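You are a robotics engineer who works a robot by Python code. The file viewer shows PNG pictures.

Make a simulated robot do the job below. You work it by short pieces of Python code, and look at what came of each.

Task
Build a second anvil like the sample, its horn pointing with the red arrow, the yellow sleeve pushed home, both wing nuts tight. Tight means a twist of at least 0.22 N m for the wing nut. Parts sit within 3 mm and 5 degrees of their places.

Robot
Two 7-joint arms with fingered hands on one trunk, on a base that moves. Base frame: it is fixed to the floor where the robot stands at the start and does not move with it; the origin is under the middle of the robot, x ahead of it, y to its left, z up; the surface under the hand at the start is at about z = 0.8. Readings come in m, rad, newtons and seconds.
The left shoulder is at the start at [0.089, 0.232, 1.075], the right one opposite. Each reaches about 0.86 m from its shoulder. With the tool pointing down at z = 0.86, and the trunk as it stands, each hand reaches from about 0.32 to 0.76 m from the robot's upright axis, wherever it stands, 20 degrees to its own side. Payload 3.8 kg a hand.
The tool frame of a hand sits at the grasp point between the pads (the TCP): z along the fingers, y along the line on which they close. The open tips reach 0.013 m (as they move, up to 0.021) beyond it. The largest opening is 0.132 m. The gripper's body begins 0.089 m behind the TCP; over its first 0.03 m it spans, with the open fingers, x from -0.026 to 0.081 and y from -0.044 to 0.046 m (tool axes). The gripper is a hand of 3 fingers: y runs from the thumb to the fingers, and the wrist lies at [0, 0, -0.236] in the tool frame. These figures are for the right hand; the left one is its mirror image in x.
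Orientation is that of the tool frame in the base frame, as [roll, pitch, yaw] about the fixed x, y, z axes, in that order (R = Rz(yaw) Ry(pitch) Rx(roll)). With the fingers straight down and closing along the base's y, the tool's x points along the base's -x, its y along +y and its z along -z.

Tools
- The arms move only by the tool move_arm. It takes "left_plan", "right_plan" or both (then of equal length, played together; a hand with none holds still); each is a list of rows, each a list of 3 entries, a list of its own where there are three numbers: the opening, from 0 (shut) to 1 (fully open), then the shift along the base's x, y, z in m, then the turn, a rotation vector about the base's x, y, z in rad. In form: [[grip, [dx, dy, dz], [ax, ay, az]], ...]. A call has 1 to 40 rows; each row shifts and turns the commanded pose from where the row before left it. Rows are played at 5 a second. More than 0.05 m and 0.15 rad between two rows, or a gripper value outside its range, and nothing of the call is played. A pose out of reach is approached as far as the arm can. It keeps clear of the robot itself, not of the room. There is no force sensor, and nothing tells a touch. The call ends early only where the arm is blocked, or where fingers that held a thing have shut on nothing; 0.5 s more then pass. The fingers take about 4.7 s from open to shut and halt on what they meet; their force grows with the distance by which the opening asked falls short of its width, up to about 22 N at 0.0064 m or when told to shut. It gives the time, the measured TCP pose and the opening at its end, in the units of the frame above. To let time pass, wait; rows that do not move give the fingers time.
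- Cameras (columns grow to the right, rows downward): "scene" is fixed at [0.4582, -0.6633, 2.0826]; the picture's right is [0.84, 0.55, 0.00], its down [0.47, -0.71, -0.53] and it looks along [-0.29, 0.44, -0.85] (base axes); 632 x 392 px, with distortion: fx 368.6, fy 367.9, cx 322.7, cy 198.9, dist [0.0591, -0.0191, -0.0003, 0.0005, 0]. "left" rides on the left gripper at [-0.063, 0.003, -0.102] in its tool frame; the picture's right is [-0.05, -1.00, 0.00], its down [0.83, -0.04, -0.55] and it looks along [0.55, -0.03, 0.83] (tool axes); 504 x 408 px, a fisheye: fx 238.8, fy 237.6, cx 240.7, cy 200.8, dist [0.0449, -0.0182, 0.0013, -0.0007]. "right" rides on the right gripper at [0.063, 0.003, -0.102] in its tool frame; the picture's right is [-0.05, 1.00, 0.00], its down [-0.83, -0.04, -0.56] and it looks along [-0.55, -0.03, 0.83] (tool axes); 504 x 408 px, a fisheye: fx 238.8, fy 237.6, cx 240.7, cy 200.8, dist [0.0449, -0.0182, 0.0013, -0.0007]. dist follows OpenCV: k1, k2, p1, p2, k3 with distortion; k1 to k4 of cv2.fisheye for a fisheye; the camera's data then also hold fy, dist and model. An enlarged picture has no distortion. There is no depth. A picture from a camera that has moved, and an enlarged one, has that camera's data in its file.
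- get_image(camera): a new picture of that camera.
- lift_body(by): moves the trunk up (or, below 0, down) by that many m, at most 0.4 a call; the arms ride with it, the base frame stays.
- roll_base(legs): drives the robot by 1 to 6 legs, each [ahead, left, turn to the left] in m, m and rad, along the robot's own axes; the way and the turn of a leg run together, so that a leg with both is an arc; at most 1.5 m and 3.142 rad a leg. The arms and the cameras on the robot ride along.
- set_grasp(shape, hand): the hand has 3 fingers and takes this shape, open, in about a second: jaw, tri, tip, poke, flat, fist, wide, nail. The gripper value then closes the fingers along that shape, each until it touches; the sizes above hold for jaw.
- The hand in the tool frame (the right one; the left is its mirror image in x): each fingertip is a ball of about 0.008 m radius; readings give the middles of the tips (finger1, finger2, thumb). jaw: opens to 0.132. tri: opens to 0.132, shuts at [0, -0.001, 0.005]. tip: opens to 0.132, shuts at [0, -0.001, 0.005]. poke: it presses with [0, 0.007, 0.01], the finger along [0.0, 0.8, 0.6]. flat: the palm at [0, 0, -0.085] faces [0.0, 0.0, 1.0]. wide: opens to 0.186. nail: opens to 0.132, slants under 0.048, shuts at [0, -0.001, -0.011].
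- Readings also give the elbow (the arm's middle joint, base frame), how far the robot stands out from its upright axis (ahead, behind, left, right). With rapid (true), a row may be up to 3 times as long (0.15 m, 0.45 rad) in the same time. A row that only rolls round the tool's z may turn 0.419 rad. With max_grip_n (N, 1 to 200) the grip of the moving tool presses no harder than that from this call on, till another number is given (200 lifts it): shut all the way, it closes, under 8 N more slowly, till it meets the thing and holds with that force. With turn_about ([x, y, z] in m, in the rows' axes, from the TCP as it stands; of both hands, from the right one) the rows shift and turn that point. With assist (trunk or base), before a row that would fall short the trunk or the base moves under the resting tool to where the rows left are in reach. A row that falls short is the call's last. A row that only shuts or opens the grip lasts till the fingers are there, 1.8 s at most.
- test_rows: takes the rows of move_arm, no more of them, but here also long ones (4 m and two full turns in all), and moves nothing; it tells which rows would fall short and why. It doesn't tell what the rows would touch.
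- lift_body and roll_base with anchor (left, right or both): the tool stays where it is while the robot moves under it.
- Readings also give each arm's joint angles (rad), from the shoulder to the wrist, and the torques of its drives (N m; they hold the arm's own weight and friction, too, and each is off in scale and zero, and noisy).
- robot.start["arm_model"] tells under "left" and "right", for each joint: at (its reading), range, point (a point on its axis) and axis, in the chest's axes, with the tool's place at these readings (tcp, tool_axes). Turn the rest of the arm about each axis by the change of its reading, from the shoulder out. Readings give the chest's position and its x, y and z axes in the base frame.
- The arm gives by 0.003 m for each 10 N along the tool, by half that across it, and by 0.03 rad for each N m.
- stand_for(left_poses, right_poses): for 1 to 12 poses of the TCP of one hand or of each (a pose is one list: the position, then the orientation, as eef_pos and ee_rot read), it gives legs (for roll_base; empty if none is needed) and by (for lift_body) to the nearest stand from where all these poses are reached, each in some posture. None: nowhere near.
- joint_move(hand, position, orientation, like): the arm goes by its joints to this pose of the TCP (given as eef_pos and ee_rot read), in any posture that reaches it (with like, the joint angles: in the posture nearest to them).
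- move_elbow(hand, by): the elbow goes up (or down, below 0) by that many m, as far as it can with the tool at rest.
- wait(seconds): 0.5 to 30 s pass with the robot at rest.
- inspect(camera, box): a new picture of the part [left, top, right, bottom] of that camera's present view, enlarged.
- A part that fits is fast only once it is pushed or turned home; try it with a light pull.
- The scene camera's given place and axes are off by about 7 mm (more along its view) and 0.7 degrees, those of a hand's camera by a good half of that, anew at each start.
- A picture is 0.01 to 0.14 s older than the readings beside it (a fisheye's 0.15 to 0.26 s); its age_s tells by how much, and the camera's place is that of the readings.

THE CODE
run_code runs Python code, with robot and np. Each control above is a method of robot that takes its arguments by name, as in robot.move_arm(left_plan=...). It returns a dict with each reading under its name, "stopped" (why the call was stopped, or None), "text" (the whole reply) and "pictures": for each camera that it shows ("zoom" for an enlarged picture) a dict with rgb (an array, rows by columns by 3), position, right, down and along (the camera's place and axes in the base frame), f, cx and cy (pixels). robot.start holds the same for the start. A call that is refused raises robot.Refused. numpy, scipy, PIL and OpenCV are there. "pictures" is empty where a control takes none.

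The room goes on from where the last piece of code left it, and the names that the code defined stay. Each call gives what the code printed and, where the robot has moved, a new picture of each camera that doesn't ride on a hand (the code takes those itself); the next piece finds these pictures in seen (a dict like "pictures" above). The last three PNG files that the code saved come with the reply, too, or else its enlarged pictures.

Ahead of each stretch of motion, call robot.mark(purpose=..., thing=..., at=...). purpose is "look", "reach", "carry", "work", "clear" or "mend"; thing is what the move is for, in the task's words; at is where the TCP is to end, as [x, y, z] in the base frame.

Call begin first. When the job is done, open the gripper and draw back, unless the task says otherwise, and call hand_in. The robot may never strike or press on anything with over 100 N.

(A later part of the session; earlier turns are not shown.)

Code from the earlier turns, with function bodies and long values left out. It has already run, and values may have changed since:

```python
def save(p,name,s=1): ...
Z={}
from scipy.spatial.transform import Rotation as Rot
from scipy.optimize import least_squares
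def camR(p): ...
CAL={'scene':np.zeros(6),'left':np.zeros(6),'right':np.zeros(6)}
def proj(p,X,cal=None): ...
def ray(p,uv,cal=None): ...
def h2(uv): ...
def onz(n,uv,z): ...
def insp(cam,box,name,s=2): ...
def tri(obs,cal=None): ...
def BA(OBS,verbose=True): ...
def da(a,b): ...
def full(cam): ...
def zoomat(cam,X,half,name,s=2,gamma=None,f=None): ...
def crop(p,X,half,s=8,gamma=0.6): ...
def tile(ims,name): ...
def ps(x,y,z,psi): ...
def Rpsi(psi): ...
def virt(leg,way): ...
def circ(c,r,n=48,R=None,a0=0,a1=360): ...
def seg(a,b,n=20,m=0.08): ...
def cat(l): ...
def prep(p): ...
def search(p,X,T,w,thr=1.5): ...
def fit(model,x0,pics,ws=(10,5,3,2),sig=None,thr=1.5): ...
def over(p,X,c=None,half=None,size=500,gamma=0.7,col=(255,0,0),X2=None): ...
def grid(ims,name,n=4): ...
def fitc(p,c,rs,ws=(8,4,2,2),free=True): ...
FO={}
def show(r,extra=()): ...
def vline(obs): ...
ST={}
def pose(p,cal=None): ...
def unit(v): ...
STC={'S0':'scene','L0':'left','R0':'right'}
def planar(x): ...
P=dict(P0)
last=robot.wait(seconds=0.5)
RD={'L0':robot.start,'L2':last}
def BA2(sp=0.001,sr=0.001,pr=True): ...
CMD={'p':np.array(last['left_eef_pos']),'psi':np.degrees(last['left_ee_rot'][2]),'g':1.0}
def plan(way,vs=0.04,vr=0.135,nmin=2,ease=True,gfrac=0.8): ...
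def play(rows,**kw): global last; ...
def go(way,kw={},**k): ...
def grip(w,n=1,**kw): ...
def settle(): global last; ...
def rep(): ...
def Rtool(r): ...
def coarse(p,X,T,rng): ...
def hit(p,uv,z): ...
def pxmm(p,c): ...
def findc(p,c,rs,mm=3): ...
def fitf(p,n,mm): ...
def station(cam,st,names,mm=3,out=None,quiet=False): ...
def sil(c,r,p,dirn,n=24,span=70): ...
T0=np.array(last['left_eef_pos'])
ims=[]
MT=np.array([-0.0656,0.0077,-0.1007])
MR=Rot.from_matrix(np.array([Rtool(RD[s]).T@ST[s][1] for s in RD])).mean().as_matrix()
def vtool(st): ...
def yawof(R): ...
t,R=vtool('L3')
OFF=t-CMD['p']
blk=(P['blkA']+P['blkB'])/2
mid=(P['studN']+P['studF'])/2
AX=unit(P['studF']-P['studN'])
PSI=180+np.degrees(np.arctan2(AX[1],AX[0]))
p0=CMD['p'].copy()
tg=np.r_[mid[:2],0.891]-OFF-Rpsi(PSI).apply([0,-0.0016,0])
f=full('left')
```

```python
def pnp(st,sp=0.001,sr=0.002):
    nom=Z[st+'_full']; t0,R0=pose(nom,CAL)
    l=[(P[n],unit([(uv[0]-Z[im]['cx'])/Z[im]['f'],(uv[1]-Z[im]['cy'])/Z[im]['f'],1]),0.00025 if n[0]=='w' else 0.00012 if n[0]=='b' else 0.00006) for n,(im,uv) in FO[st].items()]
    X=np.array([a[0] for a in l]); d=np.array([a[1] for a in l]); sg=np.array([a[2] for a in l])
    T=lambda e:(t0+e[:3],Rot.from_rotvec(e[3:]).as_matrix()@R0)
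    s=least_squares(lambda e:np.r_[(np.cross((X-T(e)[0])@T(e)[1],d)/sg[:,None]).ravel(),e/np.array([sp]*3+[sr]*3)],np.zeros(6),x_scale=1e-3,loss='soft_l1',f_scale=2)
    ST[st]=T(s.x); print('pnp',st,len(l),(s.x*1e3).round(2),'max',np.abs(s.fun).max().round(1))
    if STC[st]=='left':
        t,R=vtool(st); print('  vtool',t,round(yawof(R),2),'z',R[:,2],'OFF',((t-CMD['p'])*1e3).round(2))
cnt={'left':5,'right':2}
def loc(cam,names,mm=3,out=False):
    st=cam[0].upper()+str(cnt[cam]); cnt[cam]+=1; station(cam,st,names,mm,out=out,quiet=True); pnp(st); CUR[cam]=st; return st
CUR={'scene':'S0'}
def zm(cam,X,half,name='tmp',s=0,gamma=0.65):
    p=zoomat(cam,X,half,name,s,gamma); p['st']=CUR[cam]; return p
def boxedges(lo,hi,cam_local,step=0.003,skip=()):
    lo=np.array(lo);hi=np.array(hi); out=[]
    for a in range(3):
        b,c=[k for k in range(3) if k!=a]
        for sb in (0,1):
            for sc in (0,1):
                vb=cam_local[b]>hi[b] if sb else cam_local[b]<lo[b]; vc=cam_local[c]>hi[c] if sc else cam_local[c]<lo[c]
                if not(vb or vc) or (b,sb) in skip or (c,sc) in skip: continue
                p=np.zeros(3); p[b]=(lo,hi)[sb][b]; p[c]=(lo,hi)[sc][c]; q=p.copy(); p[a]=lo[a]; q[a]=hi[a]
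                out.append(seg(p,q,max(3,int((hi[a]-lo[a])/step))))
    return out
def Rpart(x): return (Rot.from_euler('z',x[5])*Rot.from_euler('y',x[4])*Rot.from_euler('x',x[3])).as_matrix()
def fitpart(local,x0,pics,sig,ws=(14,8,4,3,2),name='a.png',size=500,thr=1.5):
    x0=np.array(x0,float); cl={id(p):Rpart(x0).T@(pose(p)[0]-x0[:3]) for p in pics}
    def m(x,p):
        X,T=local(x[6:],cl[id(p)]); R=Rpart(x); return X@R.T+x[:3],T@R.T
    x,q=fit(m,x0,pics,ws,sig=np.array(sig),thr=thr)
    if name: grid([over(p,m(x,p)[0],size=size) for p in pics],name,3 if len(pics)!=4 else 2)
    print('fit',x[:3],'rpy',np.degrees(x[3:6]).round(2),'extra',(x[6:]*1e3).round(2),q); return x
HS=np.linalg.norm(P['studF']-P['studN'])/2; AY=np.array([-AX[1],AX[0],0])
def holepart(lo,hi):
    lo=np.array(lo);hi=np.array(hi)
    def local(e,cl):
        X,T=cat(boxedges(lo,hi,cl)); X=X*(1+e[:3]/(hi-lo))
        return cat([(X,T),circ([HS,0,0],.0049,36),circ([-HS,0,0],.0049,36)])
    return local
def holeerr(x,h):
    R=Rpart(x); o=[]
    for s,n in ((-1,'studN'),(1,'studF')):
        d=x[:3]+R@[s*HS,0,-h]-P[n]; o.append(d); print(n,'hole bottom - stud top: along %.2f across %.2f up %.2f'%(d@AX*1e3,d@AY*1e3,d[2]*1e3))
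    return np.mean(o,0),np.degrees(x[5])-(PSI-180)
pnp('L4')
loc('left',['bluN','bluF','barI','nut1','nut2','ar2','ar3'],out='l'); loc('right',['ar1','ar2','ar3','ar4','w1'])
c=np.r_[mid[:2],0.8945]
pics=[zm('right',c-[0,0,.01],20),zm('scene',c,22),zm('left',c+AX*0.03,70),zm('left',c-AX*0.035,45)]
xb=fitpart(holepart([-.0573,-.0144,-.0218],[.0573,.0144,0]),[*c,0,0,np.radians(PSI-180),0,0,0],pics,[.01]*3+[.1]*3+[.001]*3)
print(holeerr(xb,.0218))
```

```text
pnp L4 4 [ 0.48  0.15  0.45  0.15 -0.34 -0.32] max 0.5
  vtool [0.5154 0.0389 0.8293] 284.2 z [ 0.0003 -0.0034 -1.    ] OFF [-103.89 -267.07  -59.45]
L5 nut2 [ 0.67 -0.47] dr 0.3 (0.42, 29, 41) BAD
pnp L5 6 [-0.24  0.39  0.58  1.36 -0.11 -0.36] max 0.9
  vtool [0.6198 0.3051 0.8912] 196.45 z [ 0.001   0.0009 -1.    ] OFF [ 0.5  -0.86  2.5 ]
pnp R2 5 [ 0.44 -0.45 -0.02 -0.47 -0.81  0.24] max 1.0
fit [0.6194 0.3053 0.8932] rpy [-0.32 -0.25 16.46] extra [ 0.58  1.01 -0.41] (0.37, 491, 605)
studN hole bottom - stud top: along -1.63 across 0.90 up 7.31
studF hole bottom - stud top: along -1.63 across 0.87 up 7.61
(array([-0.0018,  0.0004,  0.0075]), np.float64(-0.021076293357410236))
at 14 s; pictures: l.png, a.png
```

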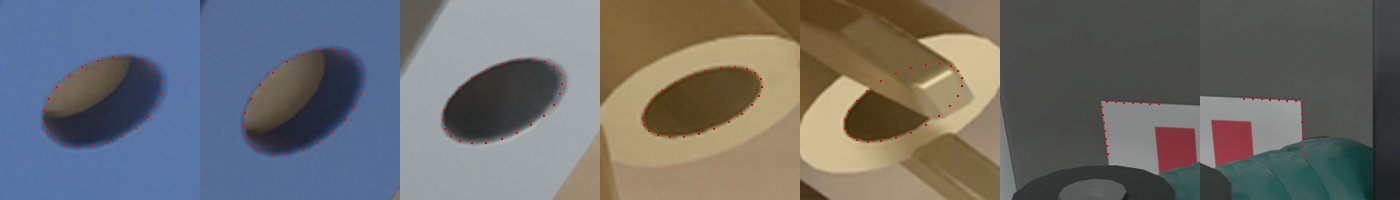

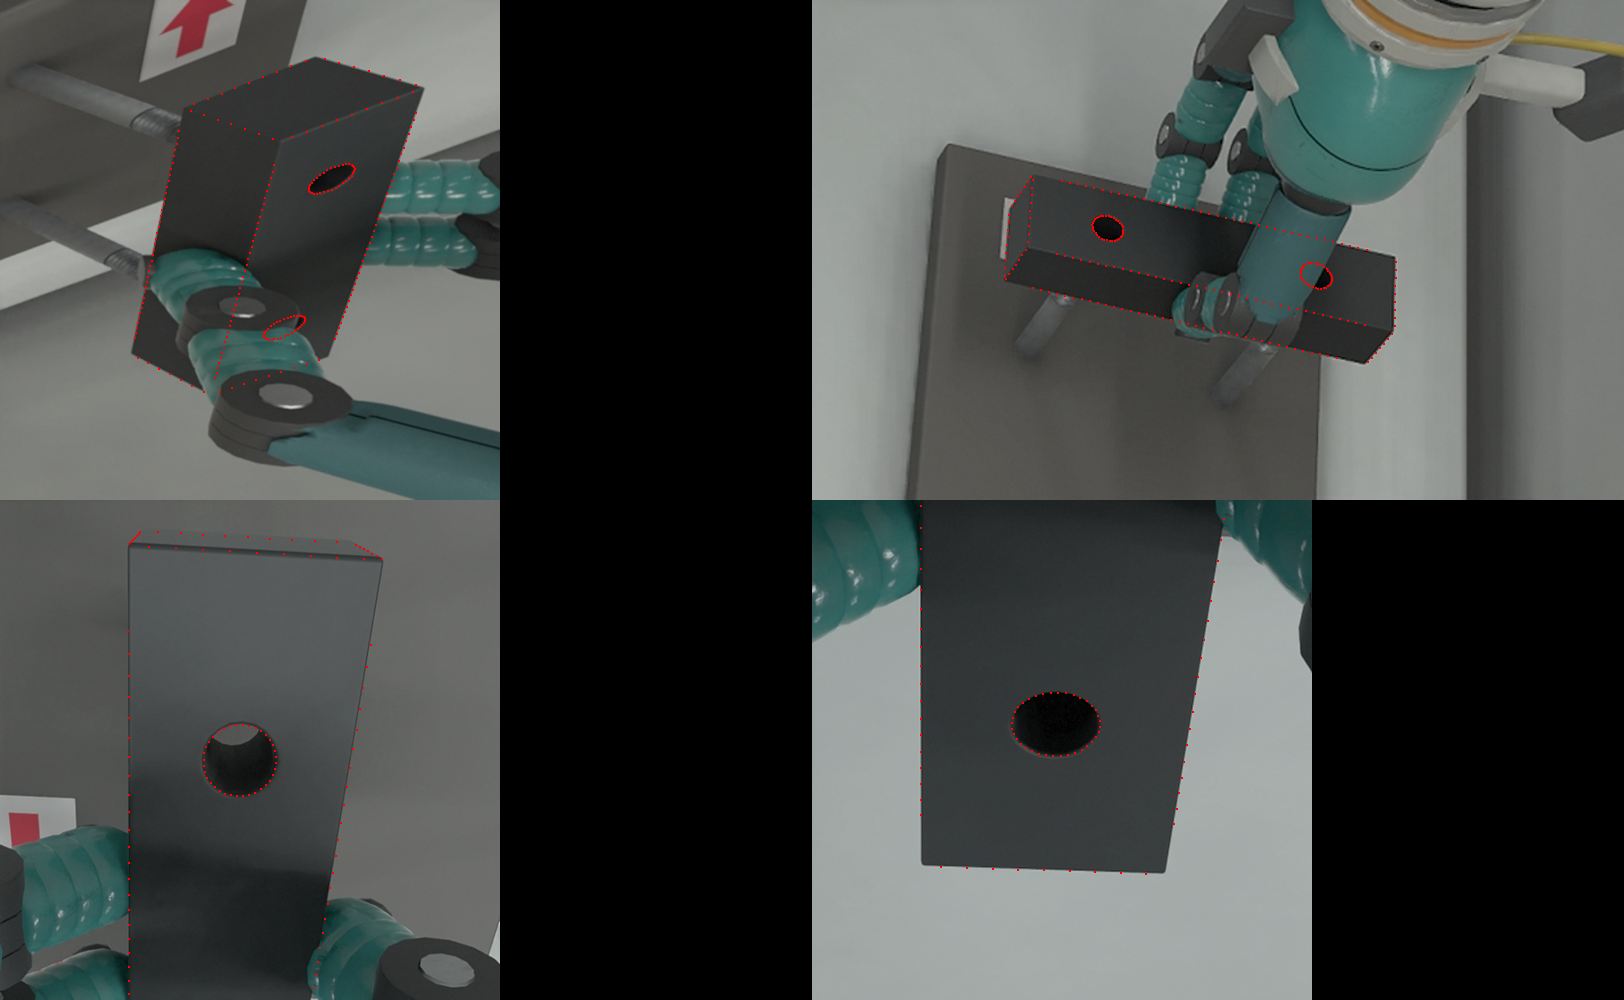

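```python
e,dy=holeerr(xb,.0218); p0=CMD['p']-[e[0],e[1],0]
go([(p0-[0,0,0.003],PSI),(p0-[0,0,0.018],PSI)],vs=0.003); settle(); rep()
loc('left',['bluN','bluF','barI','nut1','ar2','ar3']); loc('right',['ar1','ar2','ar4','w1'])
c=np.r_[mid[:2],xb[2]-0.018]
pics=[zm('right',c-[0,0,.01],20),zm('left',c+AX*0.03,70),zm('left',c-AX*0.035,45)]
BLK=holepart([-.0575,-.0148,-.0216],[.0575,.0148,0])
xb=fitpart(BLK,[*c,0,0,np.radians(PSI-180),0,0,0],pics,[.01]*3+[.1]*3+[.001]*3)
print(holeerr(xb,.0218))
```

```text
studN hole bottom - stud top: along -1.63 across 0.90 up 7.31
studF hole bottom - stud top: along -1.63 across 0.87 up 7.61
t 16.7 cmd [0.6211 0.3056 0.8707] 196.48 | read [0.621, 0.3041, 0.872] [3.14, -0.002, -2.856] 196.36 w 0.0263
  tips [[-0.0121, 0.0192, 0.0044], [0.0126, 0.0184, 0.0045], [-0.0004, -0.022, 0.003]] q [2.265, 1.684, -1.873, 1.632, -1.286, 1.386, -0.695] tau [16.86, -0.75, 10.17, -2.79, 0.05, -0.16, 0.01] elbow [0.363, 0.4431, 1.1557] chest [0.0659, -0.0139, 1.056]
L6 ar3 [ 0.05 -0.04] dr 0.0 (0.06, 17, 17) BAD
pnp L6 5 [ 0.11  1.11  1.12  0.2  -0.09  0.97] max 1.1
  vtool [0.6223 0.3038 0.874 ] 196.44 z [ 0.0006  0.0011 -1.    ] OFF [ 1.2  -1.73  3.25]
pnp R3 4 [-0.5  -0.49  0.66 -0.5   0.07 -1.9 ] max 24.0
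fit [0.6221 0.3041 0.8758] rpy [-0.26 -0.06 16.34] extra [ 0.36  0.2  -0.16] (0.42, 312, 418)
studN hole bottom - stud top: along 0.52 across -0.99 up -10.02
studF hole bottom - stud top: along 0.52 across -1.15 up -9.94
(array([ 0.0008, -0.0009, -0.01  ]), np.float64(-0.1330186458109779))
at 17 s; pictures: scene, a.png
```

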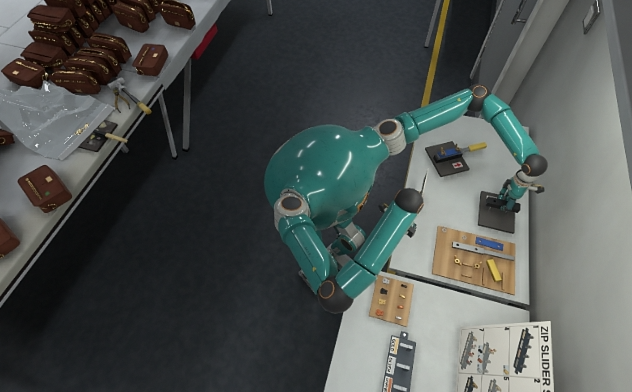

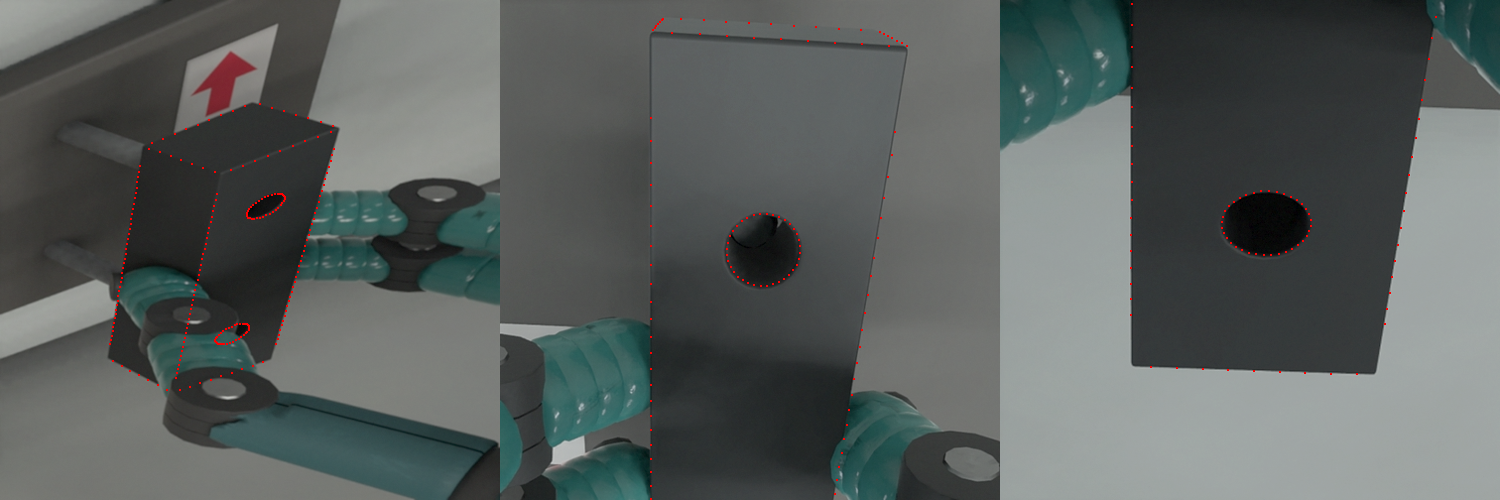

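```python
FO['R3'].pop('ar2')
p0=CMD['p']+[-0.0005,0.0006,0]
go([(p0-[0,0,0.006],PSI),(p0-[0,0,0.0388],PSI)],vs=0.006); settle(); rep()
loc('left',['bluN','bluF','barI','nut1','ar2']); loc('right',['ar1','ar2','ar3','ar4','w1','studN'])
c=np.r_[mid[:2],0.8375]
pics=[zm('right',c-[0,0,.01],20),zm('left',c+AX*0.03,70),zm('scene',c,22)]
xb=fitpart(BLK,[*c,0,0,np.radians(PSI-180),0,0,0],pics,[.01]*3+[.1]*3+[.001]*3)
print(holeerr(xb,.0218))
```

```text
t 19.8 cmd [0.6206 0.3062 0.8319] 196.48 | read [0.6208, 0.3066, 0.8332] [-3.141, -0.002, -2.856] 196.36 w 0.0263
  tips [[-0.0121, 0.0192, 0.0044], [0.0126, 0.0184, 0.0045], [-0.0004, -0.022, 0.003]] q [2.182, 1.67, -1.887, 1.644, -1.306, 1.285, -0.689] tau [14.95, 1.38, 8.67, -2.66, -0.07, 0.11, 0.0] elbow [0.3651, 0.4428, 1.1474] chest [0.0658, -0.0141, 1.056]
L7 ar2 [2.96 2.51] dr 0.0 (0.29, 7, 9) BAD
pnp L7 4 [ 0.89  0.07  1.43 -0.79  0.15  0.21] max 1.4
  vtool [0.6211 0.3049 0.8356] 196.46 z [ 0.0008  0.0014 -1.    ] OFF [ 0.5  -1.25  3.65]
R4 ar3 [-1.21  2.11] dr 0.0 (0.03, 13, 13) BAD
pnp R4 5 [ 0.58 -0.76  0.26 -0.28 -0.1   0.2 ] max 1.3
fit [0.621  0.3052 0.8377] rpy [ 0.19 -0.07 16.27] extra [ 0.27 -0.03 -0.05] (0.46, 371, 512)
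studN hole bottom - stud top: along -0.23 across 0.60 up -48.04
studF hole bottom - stud top: along -0.23 across 0.36 up -47.95
(array([-0.0004,  0.0004, -0.048 ]), np.float64(-0.20447928380052716))
at 20 s; pictures: scene
```

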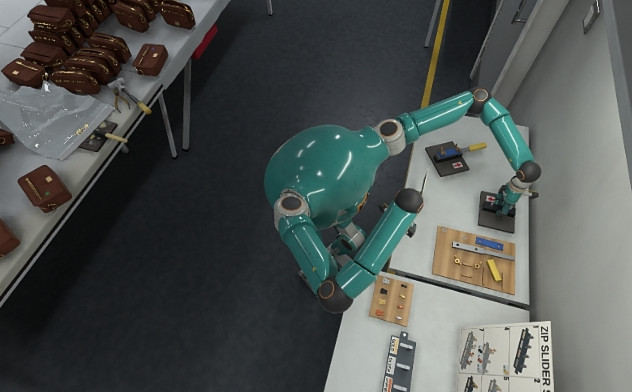

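```python
t,R=vtool(CUR['left']); th=t+R@np.array(last['left_fingertips'][2])
ims=[]
for cam,h in (('right',10),('scene',8)):
    p=zm(cam,th,h,'th_'+cam)
    X=np.vstack([sil(th,0.008,p,np.array([0,0,-1.]),60,180)[0],[th+[0,0,-k*0.001] for k in range(13)]])
    X2=np.array([th+[0,0,-0.008]-AY*k*0.001 for k in range(13)])
    ims.append(over(p,X,th,int(pxmm(p,th)*22),700,X2=X2))
grid(ims,'a.png')
```

```text
at 20 s; pictures: a.png
```

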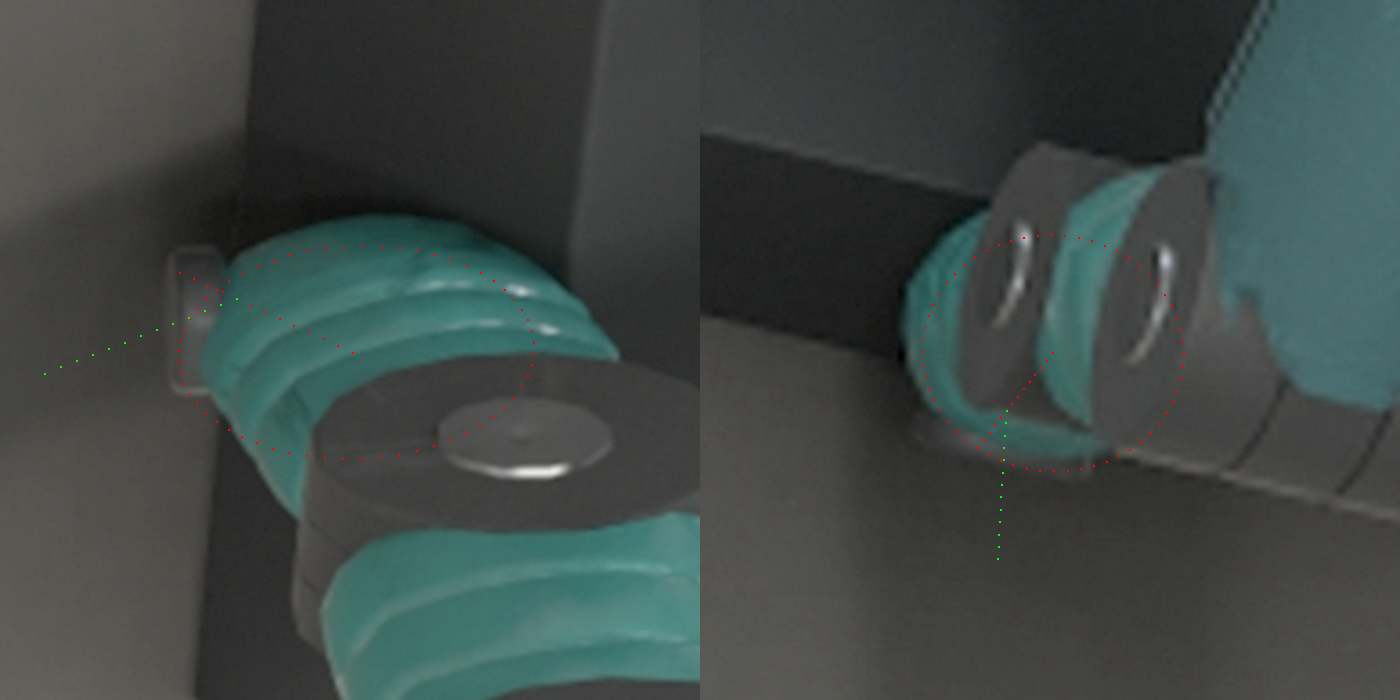

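```python
robot.mark(purpose='clear',thing='black block',at=(CMD['p']+[0,0,0.06]).tolist())
grip(0.038)
bax=unit(P['barI']-P['barE']); bay=np.array([-bax[1],bax[0],0]); bpsi=180+np.degrees(np.arctan2(bax[1],bax[0]))
gb=P['barI']+bax*0.009-bay*0.001; gb[2]=0.8235
OFF=np.array([0.001,-0.0003,0.003])
robot.mark(purpose='reach',thing='grey bar with the horn',at=gb.tolist())
p0=CMD['p'].copy(); tg=gb-OFF+[0,0,0.02]
go([(p0+[0,0,0.035],PSI),(p0+[0,-0.004,0.056],PSI),(p0+[0,-0.06,0.06],PSI,0.036),(tg+[0,0.012,0.025],bpsi,0.028),(tg,bpsi)],vs=0.03)
settle(); rep()
loc('left',['bluN','bluF','barI','barE','nut2','ar1','ar2','studF','studN'],out='l')
f=full('left'); save(f,'left.png',2)
```

```text
t 24.2 cmd [0.6195 0.1043 0.8405] 197.85 | read [0.6173, 0.1048, 0.8416] [3.14, -0.003, -2.834] 197.62 w 0.0282
  tips [[-0.0125, 0.0226, 0.0064], [0.0122, 0.0233, 0.0065], [0.0002, -0.0223, 0.0035]] q [2.25, 1.251, -1.831, 1.656, -1.272, 1.276, -0.232] tau [19.96, 2.22, 7.89, -2.43, 0.01, -0.09, 0.01] elbow [0.4468, 0.3364, 1.1588] chest [0.0656, -0.0142, 1.0556]
ar1 out
ar2 out
studF out
studN out
pnp L8 5 [-0.91 -0.04  0.41  0.39  2.22 -0.81] max 1.1
  vtool [0.6187 0.1033 0.8433] 197.64 z [-0.004   0.0014 -1.    ] OFF [-0.87 -0.98  2.76]
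at 24 s; pictures: scene, l.png, left.png
```

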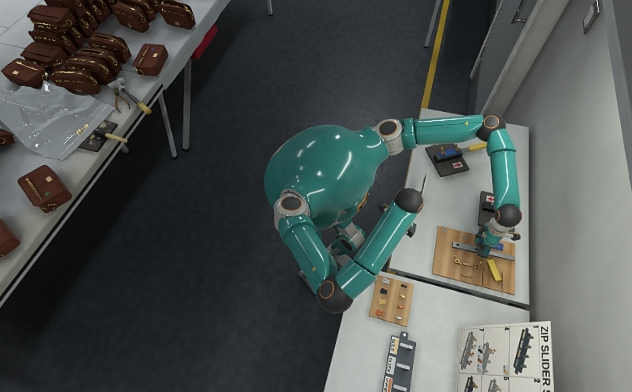

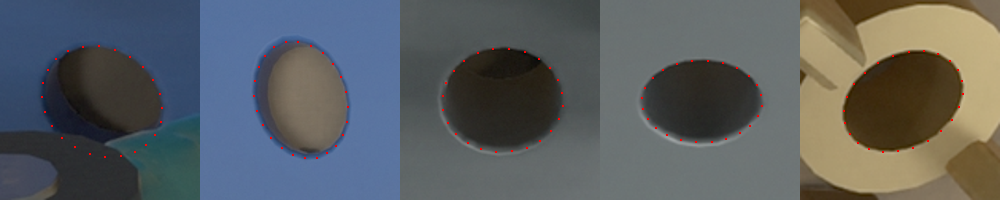

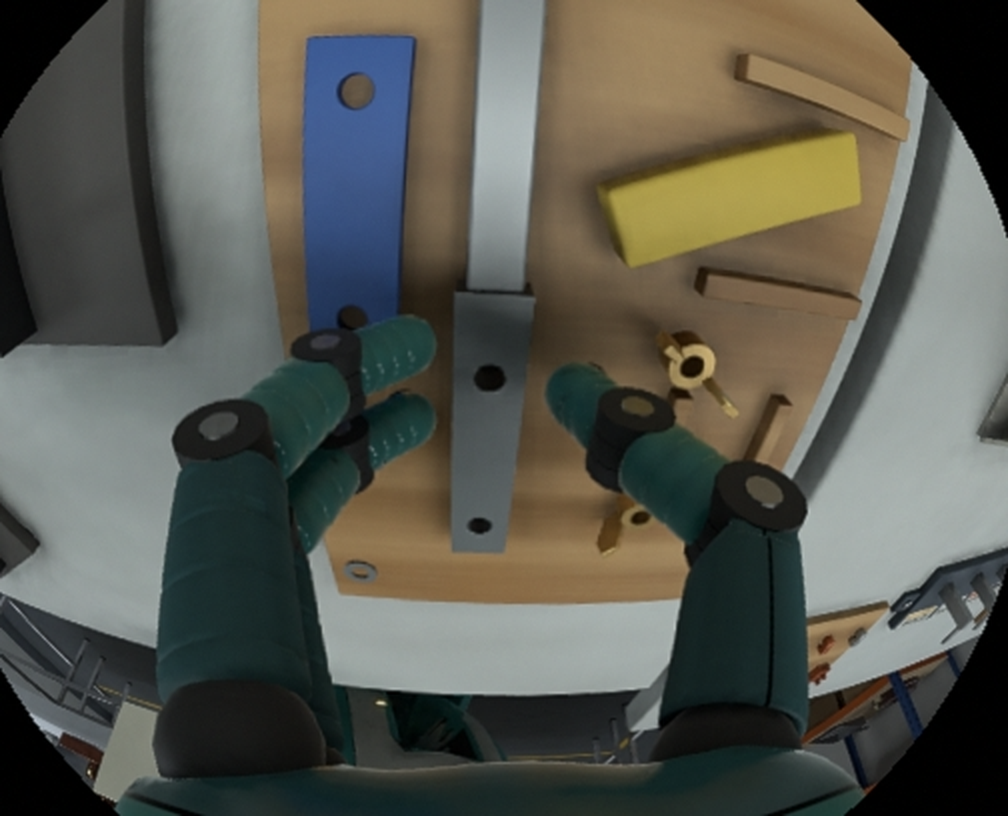

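```python
def tipsvis(zs=(0.005,0.005,0.004),name='b.png'):
    t,R=vtool(CUR['left']); ims=[]; out=[]
    for tp,z in zip(last['left_fingertips'],zs):
        tp=np.array([tp[0],tp[1],z]); c=t+R@tp; dn=R@unit([0,-np.sign(tp[1])*0.8,0.3])
        pl=zm('left',c,32); m=lambda x,p: sil(t+R@[x[0],x[1],z],x[2],p,dn,30,80)
        x,q=fit(m,[tp[0],tp[1],0.008],[pl],(24,14,8,4),sig=np.array([.01,.01,.0001]))
        print('tip in vtool',(x*1e3).round(1),q); out.append(t+R@[x[0],x[1],z]); ims.append(over(pl,m(x,pl)[0],size=300))
    if name: grid(ims,name)
    return np.array(out)
tv=tipsvis(); print('lateral to bar',(tv-P['barI'])@bay*1e3,'along',(tv-P['barI'])@bax*1e3)
def BAR(e,cl):
    # origin midway between holes on the top face, horn toward -x
    w,h,hw,ht,hb,L=np.array([.0108,.012,.008,.001,.011,.1305])+e[:6]
    return cat(boxedges([-HS-.0265,-w,-h],[HS+.0163,w,0],cl)+boxedges([-HS-L,-hw,-hb],[-HS-.0275,hw,-ht],cl,skip=[(0,1)])+[circ([HS,0,0],.0049,36),circ([-HS,0,0],.0049,36)])
c=(P['barI']+P['barE'])/2; tip=P['barI']+bax*0.125
pics=[Z['R_parts'],Z['L_parts'],Z['S_p2'],Z['S_slv'],zm('left',P['barI']+bax*0.04,60),Z['L3_barI']]
xr=fitpart(BAR,[*c,0,0,np.radians(bpsi)]+[0]*6,pics,[.01]*3+[.1]*3+[.002]*6,ws=(5,3,2,2))
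def SLV(e,cl):
    L,w,h=np.array([.0385,.0115,.016])+e[:3]
    return cat(boxedges([-L,-w,-h],[L,w,0],cl))
c=np.array([0.6922,0.0592,0.826])
pics=[Z['R_slv'],Z['S_slv'],zm('left',c,75)]
xs=fitpart(SLV,[*c,0,0,np.radians(-48.6),0,0,0],pics,[.01]*3+[.001,.001,.1]+[.002]*3,ws=(10,6,3,2),name='c.png')
```

```text
tip in vtool [-11.5  23.2   7.6] (0.46, 23, 33)
tip in vtool [11.4 23.3  7.6] (0.51, 24, 33)
tip in vtool [  0.3 -21.6   8.6] (0.67, 21, 33)
lateral to bar [ 22.124  22.24  -22.65 ] along [18.6114 -4.3383  6.5889]
Traceback (most recent call last):
  File "code31", line 18, in <module>
    xr=fitpart(BAR,[*c,0,0,np.radians(bpsi)]+[0]*6,pics,[.01]*3+[.1]*3+[.002]*6,ws=(5,3,2,2))
  File "code26", line 33, in fitpart
    x,q=fit(m,x0,pics,ws,sig=np.array(sig),thr=thr)
        ~~~^^^^^^^^^^^^^^^^^^^^^^^^^^^^^^^^^^^^^^^^
  File "code14", line 36, in fit
    s=least_squares(res,x,loss='cauchy',f_scale=max(0.4,w/5),x_scale=1e-3); x=s.x
  File "code14", line 33, in res
    o=[(((proj(p,model(y,p)[0])-m[0])*m[1]).sum(1))[m[2]] for p,m in zip(pics,M)]
          ~~~~~~~~~~~~~~~~~~~~~^~~~~
ValueError: operands could not be broadcast together with shapes (321,2) (323,2)
at 24 s; pictures: b.png
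```

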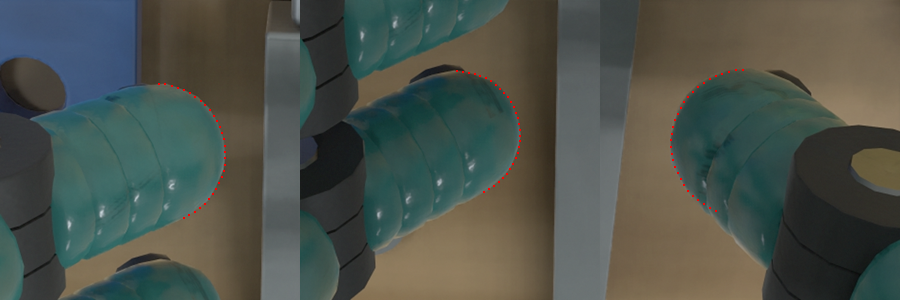

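```python
def box(lo,hi,lo2,hi2,cl,**k):
    lo,hi,lo2,hi2=map(np.array,(lo,hi,lo2,hi2)); X,T=cat(boxedges(lo,hi,cl,**k)); return lo2+(X-lo)/(hi-lo)*(hi2-lo2),T
BD=np.array([.0108,.012,.008,.001,.011,.1305])
def BAR(e,cl):
    def bx(d):
        w,h,hw,ht,hb,L=d; return ([-HS-.0265,-w,-h],[HS+.0163,w,0]),([-HS-L,-hw,-hb],[-HS-.0275,hw,-ht])
    a,b=bx(BD); a2,b2=bx(BD+(e[:6] if len(e) else 0))
    return cat([box(*a,*a2,cl),box(*b,*b2,cl,skip=[(0,1)]),circ([HS,0,0],.0049,36),circ([-HS,0,0],.0049,36)])
c=(P['barI']+P['barE'])/2
pics=[Z['R_parts'],Z['L_parts'],Z['S_p2'],Z['S_slv'],zm('left',P['barI']+bax*0.04,60),Z['L3_barI']]
xr=fitpart(BAR,[*c,0,0,np.radians(bpsi)]+[0]*6,pics,[.01]*3+[.1]*3+[.002]*6,ws=(5,3,2,2),size=400)
SD=np.array([.0385,.0115,.016])
def SLV(e,cl):
    bx=lambda d:([-d[0],-d[1],-d[2]],[d[0],d[1],0])
    return box(*bx(SD),*bx(SD+(e[:3] if len(e) else 0)),cl,step=0.002)
c=np.array([0.6922,0.0592,0.826])
pics=[Z['R_slv'],Z['S_slv'],zm('left',c,75,'L8_slv')]
xs=fitpart(SLV,[*c,0,0,np.radians(-48.6),0,0,0],pics,[.01]*3+[.001,.001,.1]+[.002]*3,ws=(10,6,3,2),name='c.png')
```

```text
fit [0.5804 0.0921 0.8219] rpy [ -0.41   0.25 197.89] extra [-0.03 -0.03 -0.63  1.37  3.84  0.81] (0.33, 994, 1176)
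fit [0.6919 0.0592 0.8252] rpy [ -0.52   0.   -48.51] extra [-0.12 -0.68 -0.77] (0.42, 374, 515)
at 24 s; pictures: a.png
```

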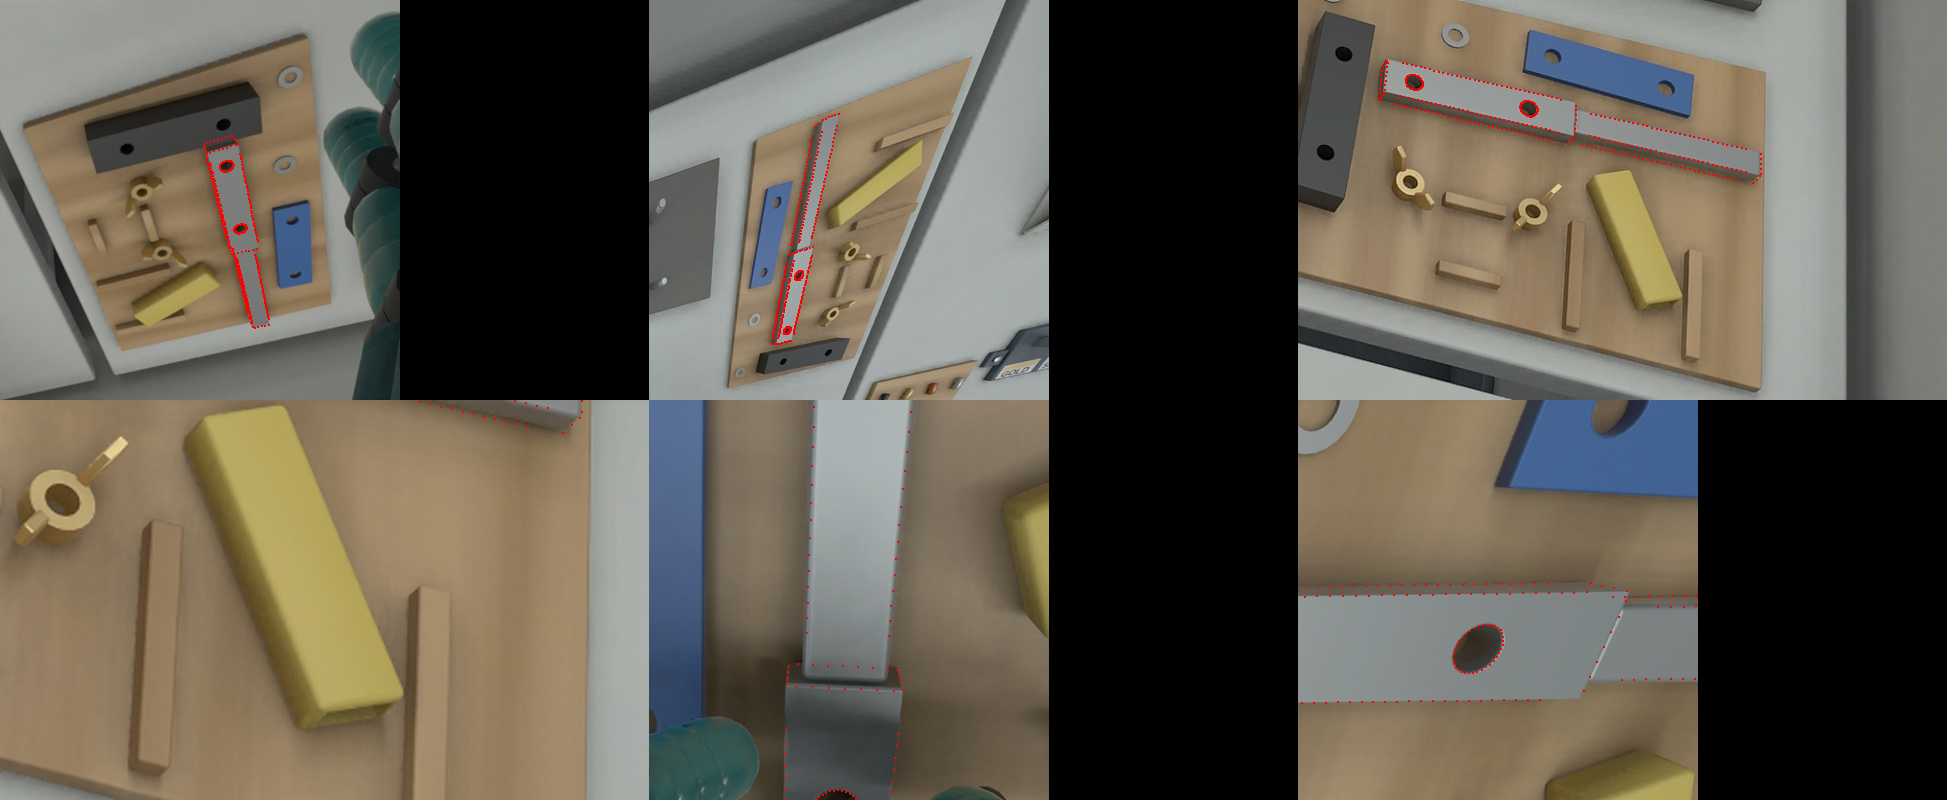

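```python
p0=CMD['p']+bax*0.003-bay*0.001
go([(p0-[0,0,0.008],bpsi+0.1),(p0-[0,0,0.0195],bpsi+0.1)],vs=0.006); rep()
grip(0); settle(); rep()
loc('left',['bluF','nut2','w1','nut1'],out='l')
c=(P['barI']+P['barE'])/2
pics=[zm('left',P['barI']+bax*0.02,60),zm('left',P['barE'],40),zm('scene',P['barI']+bax*0.02,36)]
BD=np.array([.0108,.012,.0078,.0012,.0108,.131])
xr=fitpart(BAR,[*c,0,0,np.radians(bpsi)],pics,[.01]*3+[.1]*3,size=450)
```

```text
t 25.5 cmd [0.6227 0.1043 0.821 ] 197.95 | read [0.6215, 0.1029, 0.8222] [3.14, -0.003, -2.834] 197.62 w 0.0281
  tips [[-0.0114, 0.0222, 0.0064], [0.0122, 0.0233, 0.0065], [0.0002, -0.0223, 0.0035]] q [2.227, 1.229, -1.862, 1.634, -1.278, 1.23, -0.244] tau [19.13, 2.51, 7.46, -2.29, -0.02, -0.09, 0.05] elbow [0.4522, 0.3318, 1.1515] chest [0.0654, -0.0142, 1.0561]
t 27.6 cmd [0.6227 0.1043 0.821 ] 197.95 | read [0.6227, 0.1035, 0.8222] [3.138, -0.003, -2.834] 197.62 w 0.0195
  tips [[-0.0125, 0.0172, 0.0049], [0.0122, 0.0172, 0.0053], [-0.0003, -0.0176, 0.003]] q [2.227, 1.229, -1.862, 1.634, -1.279, 1.23, -0.244] tau [21.3, 2.13, 8.62, -2.58, 0.03, -0.26, 0.02] elbow [0.4522, 0.3318, 1.1515] chest [0.0656, -0.0141, 1.0561]
pnp L9 4 [-0.17  0.7   0.42  0.47  0.29 -0.65] max 0.7
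  vtool [0.6235 0.1037 0.824 ] 197.62 z [-0.0053  0.0024 -1.    ] OFF [ 0.77 -0.58  3.02]
fit [0.5807 0.0915 0.8221] rpy [  0.73   0.02 197.87] extra [] (0.37, 395, 484)
at 28 s; pictures: scene, l.png
```

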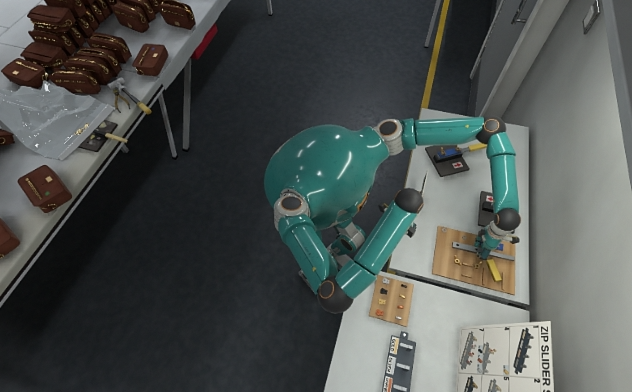

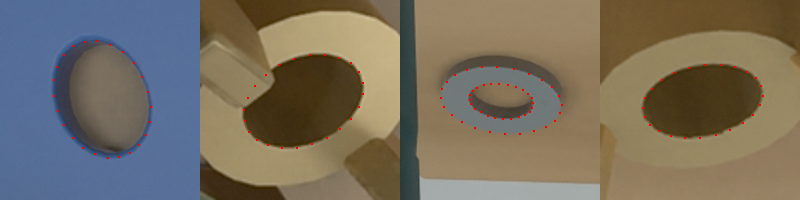

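```python
t,R=vtool(CUR['left']); turn=(PSI+180)-np.degrees(xr[5]); rel=Rot.from_euler('z',np.radians(turn)).apply(t-xr[:3])
OFF=np.array([0.0005,-0.001,0.003])
tg=np.r_[mid[:2],0.8639+0.012+0.007]+rel-OFF; p0=CMD['p'].copy(); a0=CMD['psi']; a1=a0+turn; print(tg,a1)
robot.mark(purpose='carry',thing='grey bar with the horn',at=[*tg[:2].tolist(),0.851])
rows=plan([(p0+[0,0,0.012],a0),(p0+[0,0,0.04],a0+2),([0.61,0.125,0.905],a0+45),([0.585,0.24,0.91],a1-35),(tg+[0,-0.006,0.012],a1-2),(tg,a1)],vs=0.025,vr=0.125)
print(len(rows),robot.test_rows(left_plan=rows[:40])['text'])
play(rows); settle(); rep()
f=full('left'); save(f,'left.png',2)
zoomat('scene',mid-AX*0.04+[0,0,0.01],30,'a',gamma=0.6); zoomat('right',mid-AX*0.04+[0,0,0.01],30,'b',gamma=0.6);
```

```text
[0.5778 0.2947 0.8818] 376.559412897167
29 every row is in reach
left fingertips at the last pose, as now bent (base frame): [[0.571, 0.274, 0.878], [0.594, 0.281, 0.878], [0.573, 0.31, 0.88]]
t 34.3 cmd [0.5778 0.2947 0.8818] 376.56 | read [0.5776, 0.2944, 0.8829] [3.14, -0.005, 0.287] 16.44 w 0.0193
  tips [[-0.0125, 0.0172, 0.0049], [0.0124, 0.0153, 0.0052], [-0.0003, -0.0176, 0.003]] q [2.506, 1.777, -2.077, 1.829, -1.309, 1.388, 2.553] tau [13.7, -4.98, 9.25, -2.5, 0.04, -0.08, 0.0] elbow [0.3312, 0.4592, 1.1671] chest [0.0657, -0.014, 1.0562]
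at 34 s; pictures: scene, left.png, a.png, b.png
```

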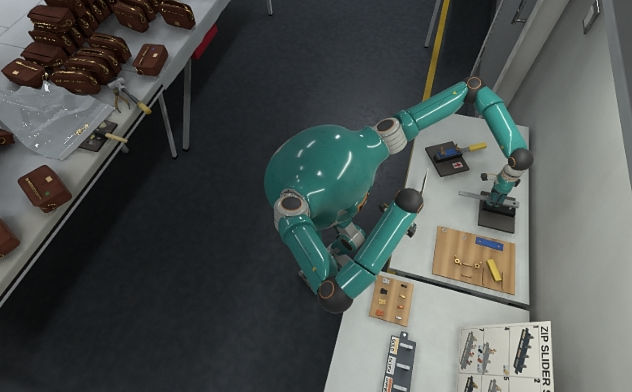

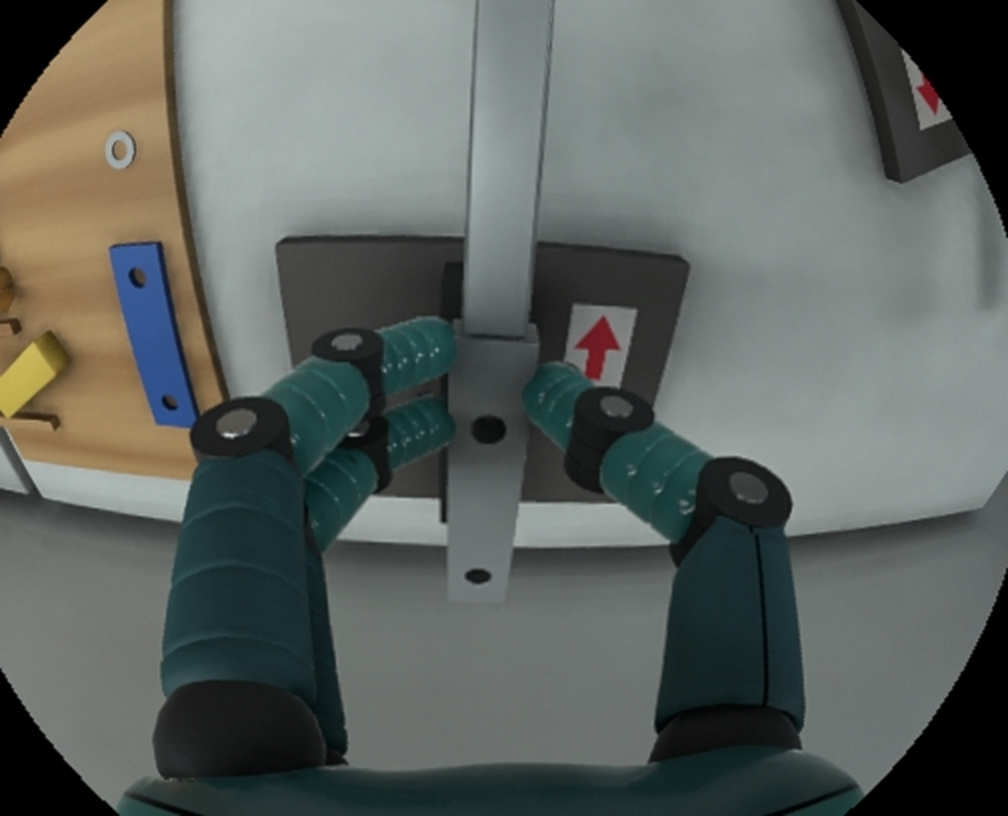

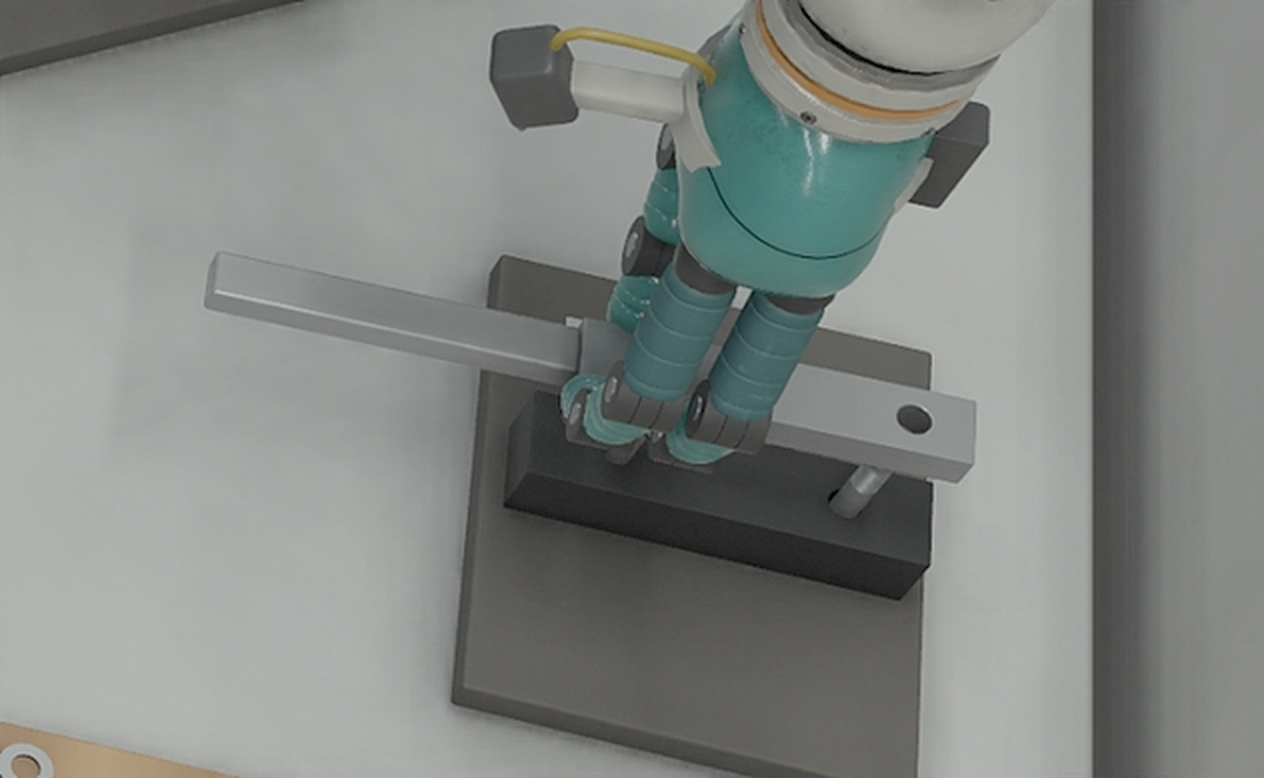

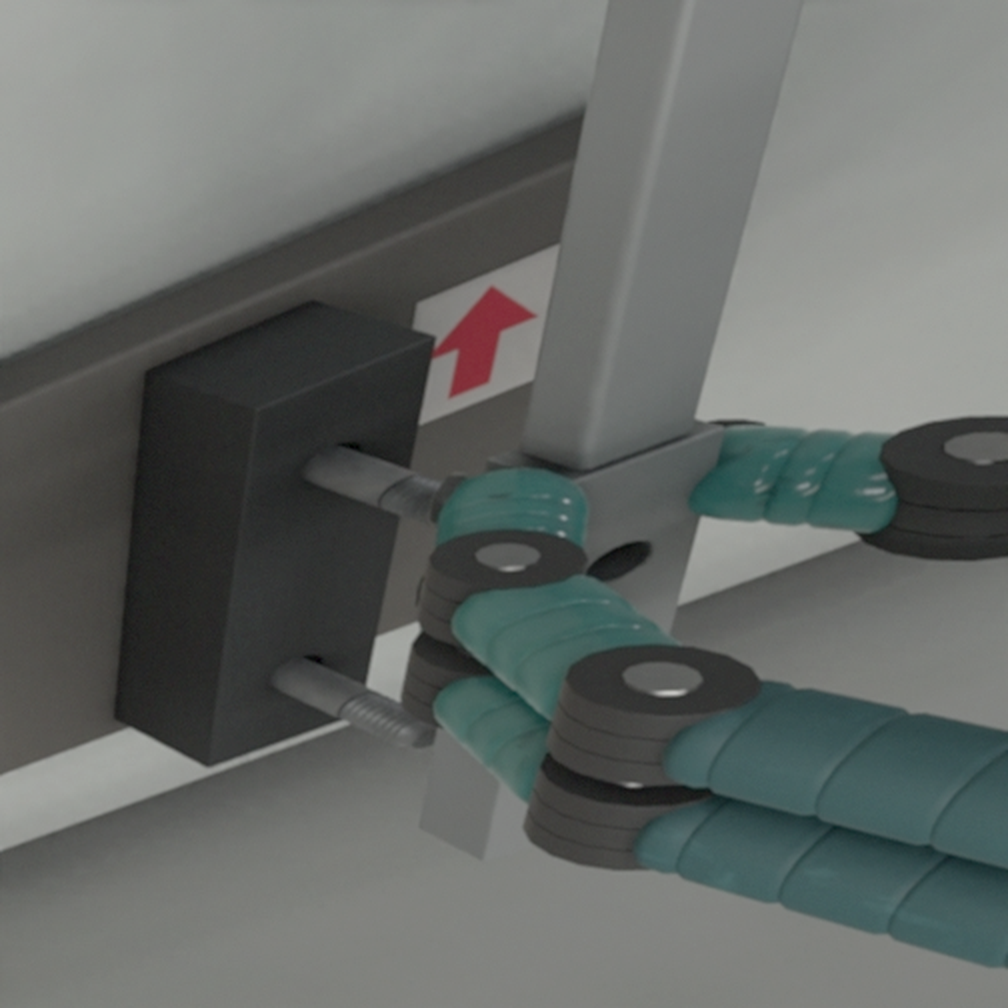

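```python
loc('left',['bluN','bluF','w2','ar1','ar4','sar1'],out='l'); loc('right',['ar4','w1','studF'],mm=2,out='r')
c=np.r_[mid[:2],0.883]
pics=[zm('right',c-AX*0.04,30),zm('scene',c-AX*0.04,36),zm('left',c-AX*0.05,60),zm('left',c+AX*0.025,35)]
xr=fitpart(BAR,[*c,0,0,np.radians(PSI-180)],pics,[.01]*3+[.1]*3,size=450,ws=(24,14,8,4,3,2))
print(holeerr(xr,.012))
```

```text
pnp L10 6 [ 0.6  -0.07  0.65 -2.94 -0.49 -0.96] max 1.5
  vtool [0.5782 0.2959 0.8847] 16.42 z [ 0.0054 -0.0023 -1.    ] OFF [0.39 1.15 2.91]
pnp R5 3 [ 0.17 -0.49  0.46 -1.33 -1.23  0.27] max 0.7
fit [0.6213 0.3073 0.8833] rpy [ 1.75 -1.28 16.65] extra [] (0.65, 484, 738)
studN hole bottom - stud top: along 0.87 across 2.65 up 6.58
studF hole bottom - stud top: along 0.85 across 2.85 up 8.05
(array([0.    , 0.0029, 0.0073]), np.float64(0.1755713572471933))
at 34 s; pictures: l.png, r.png, a.png
```

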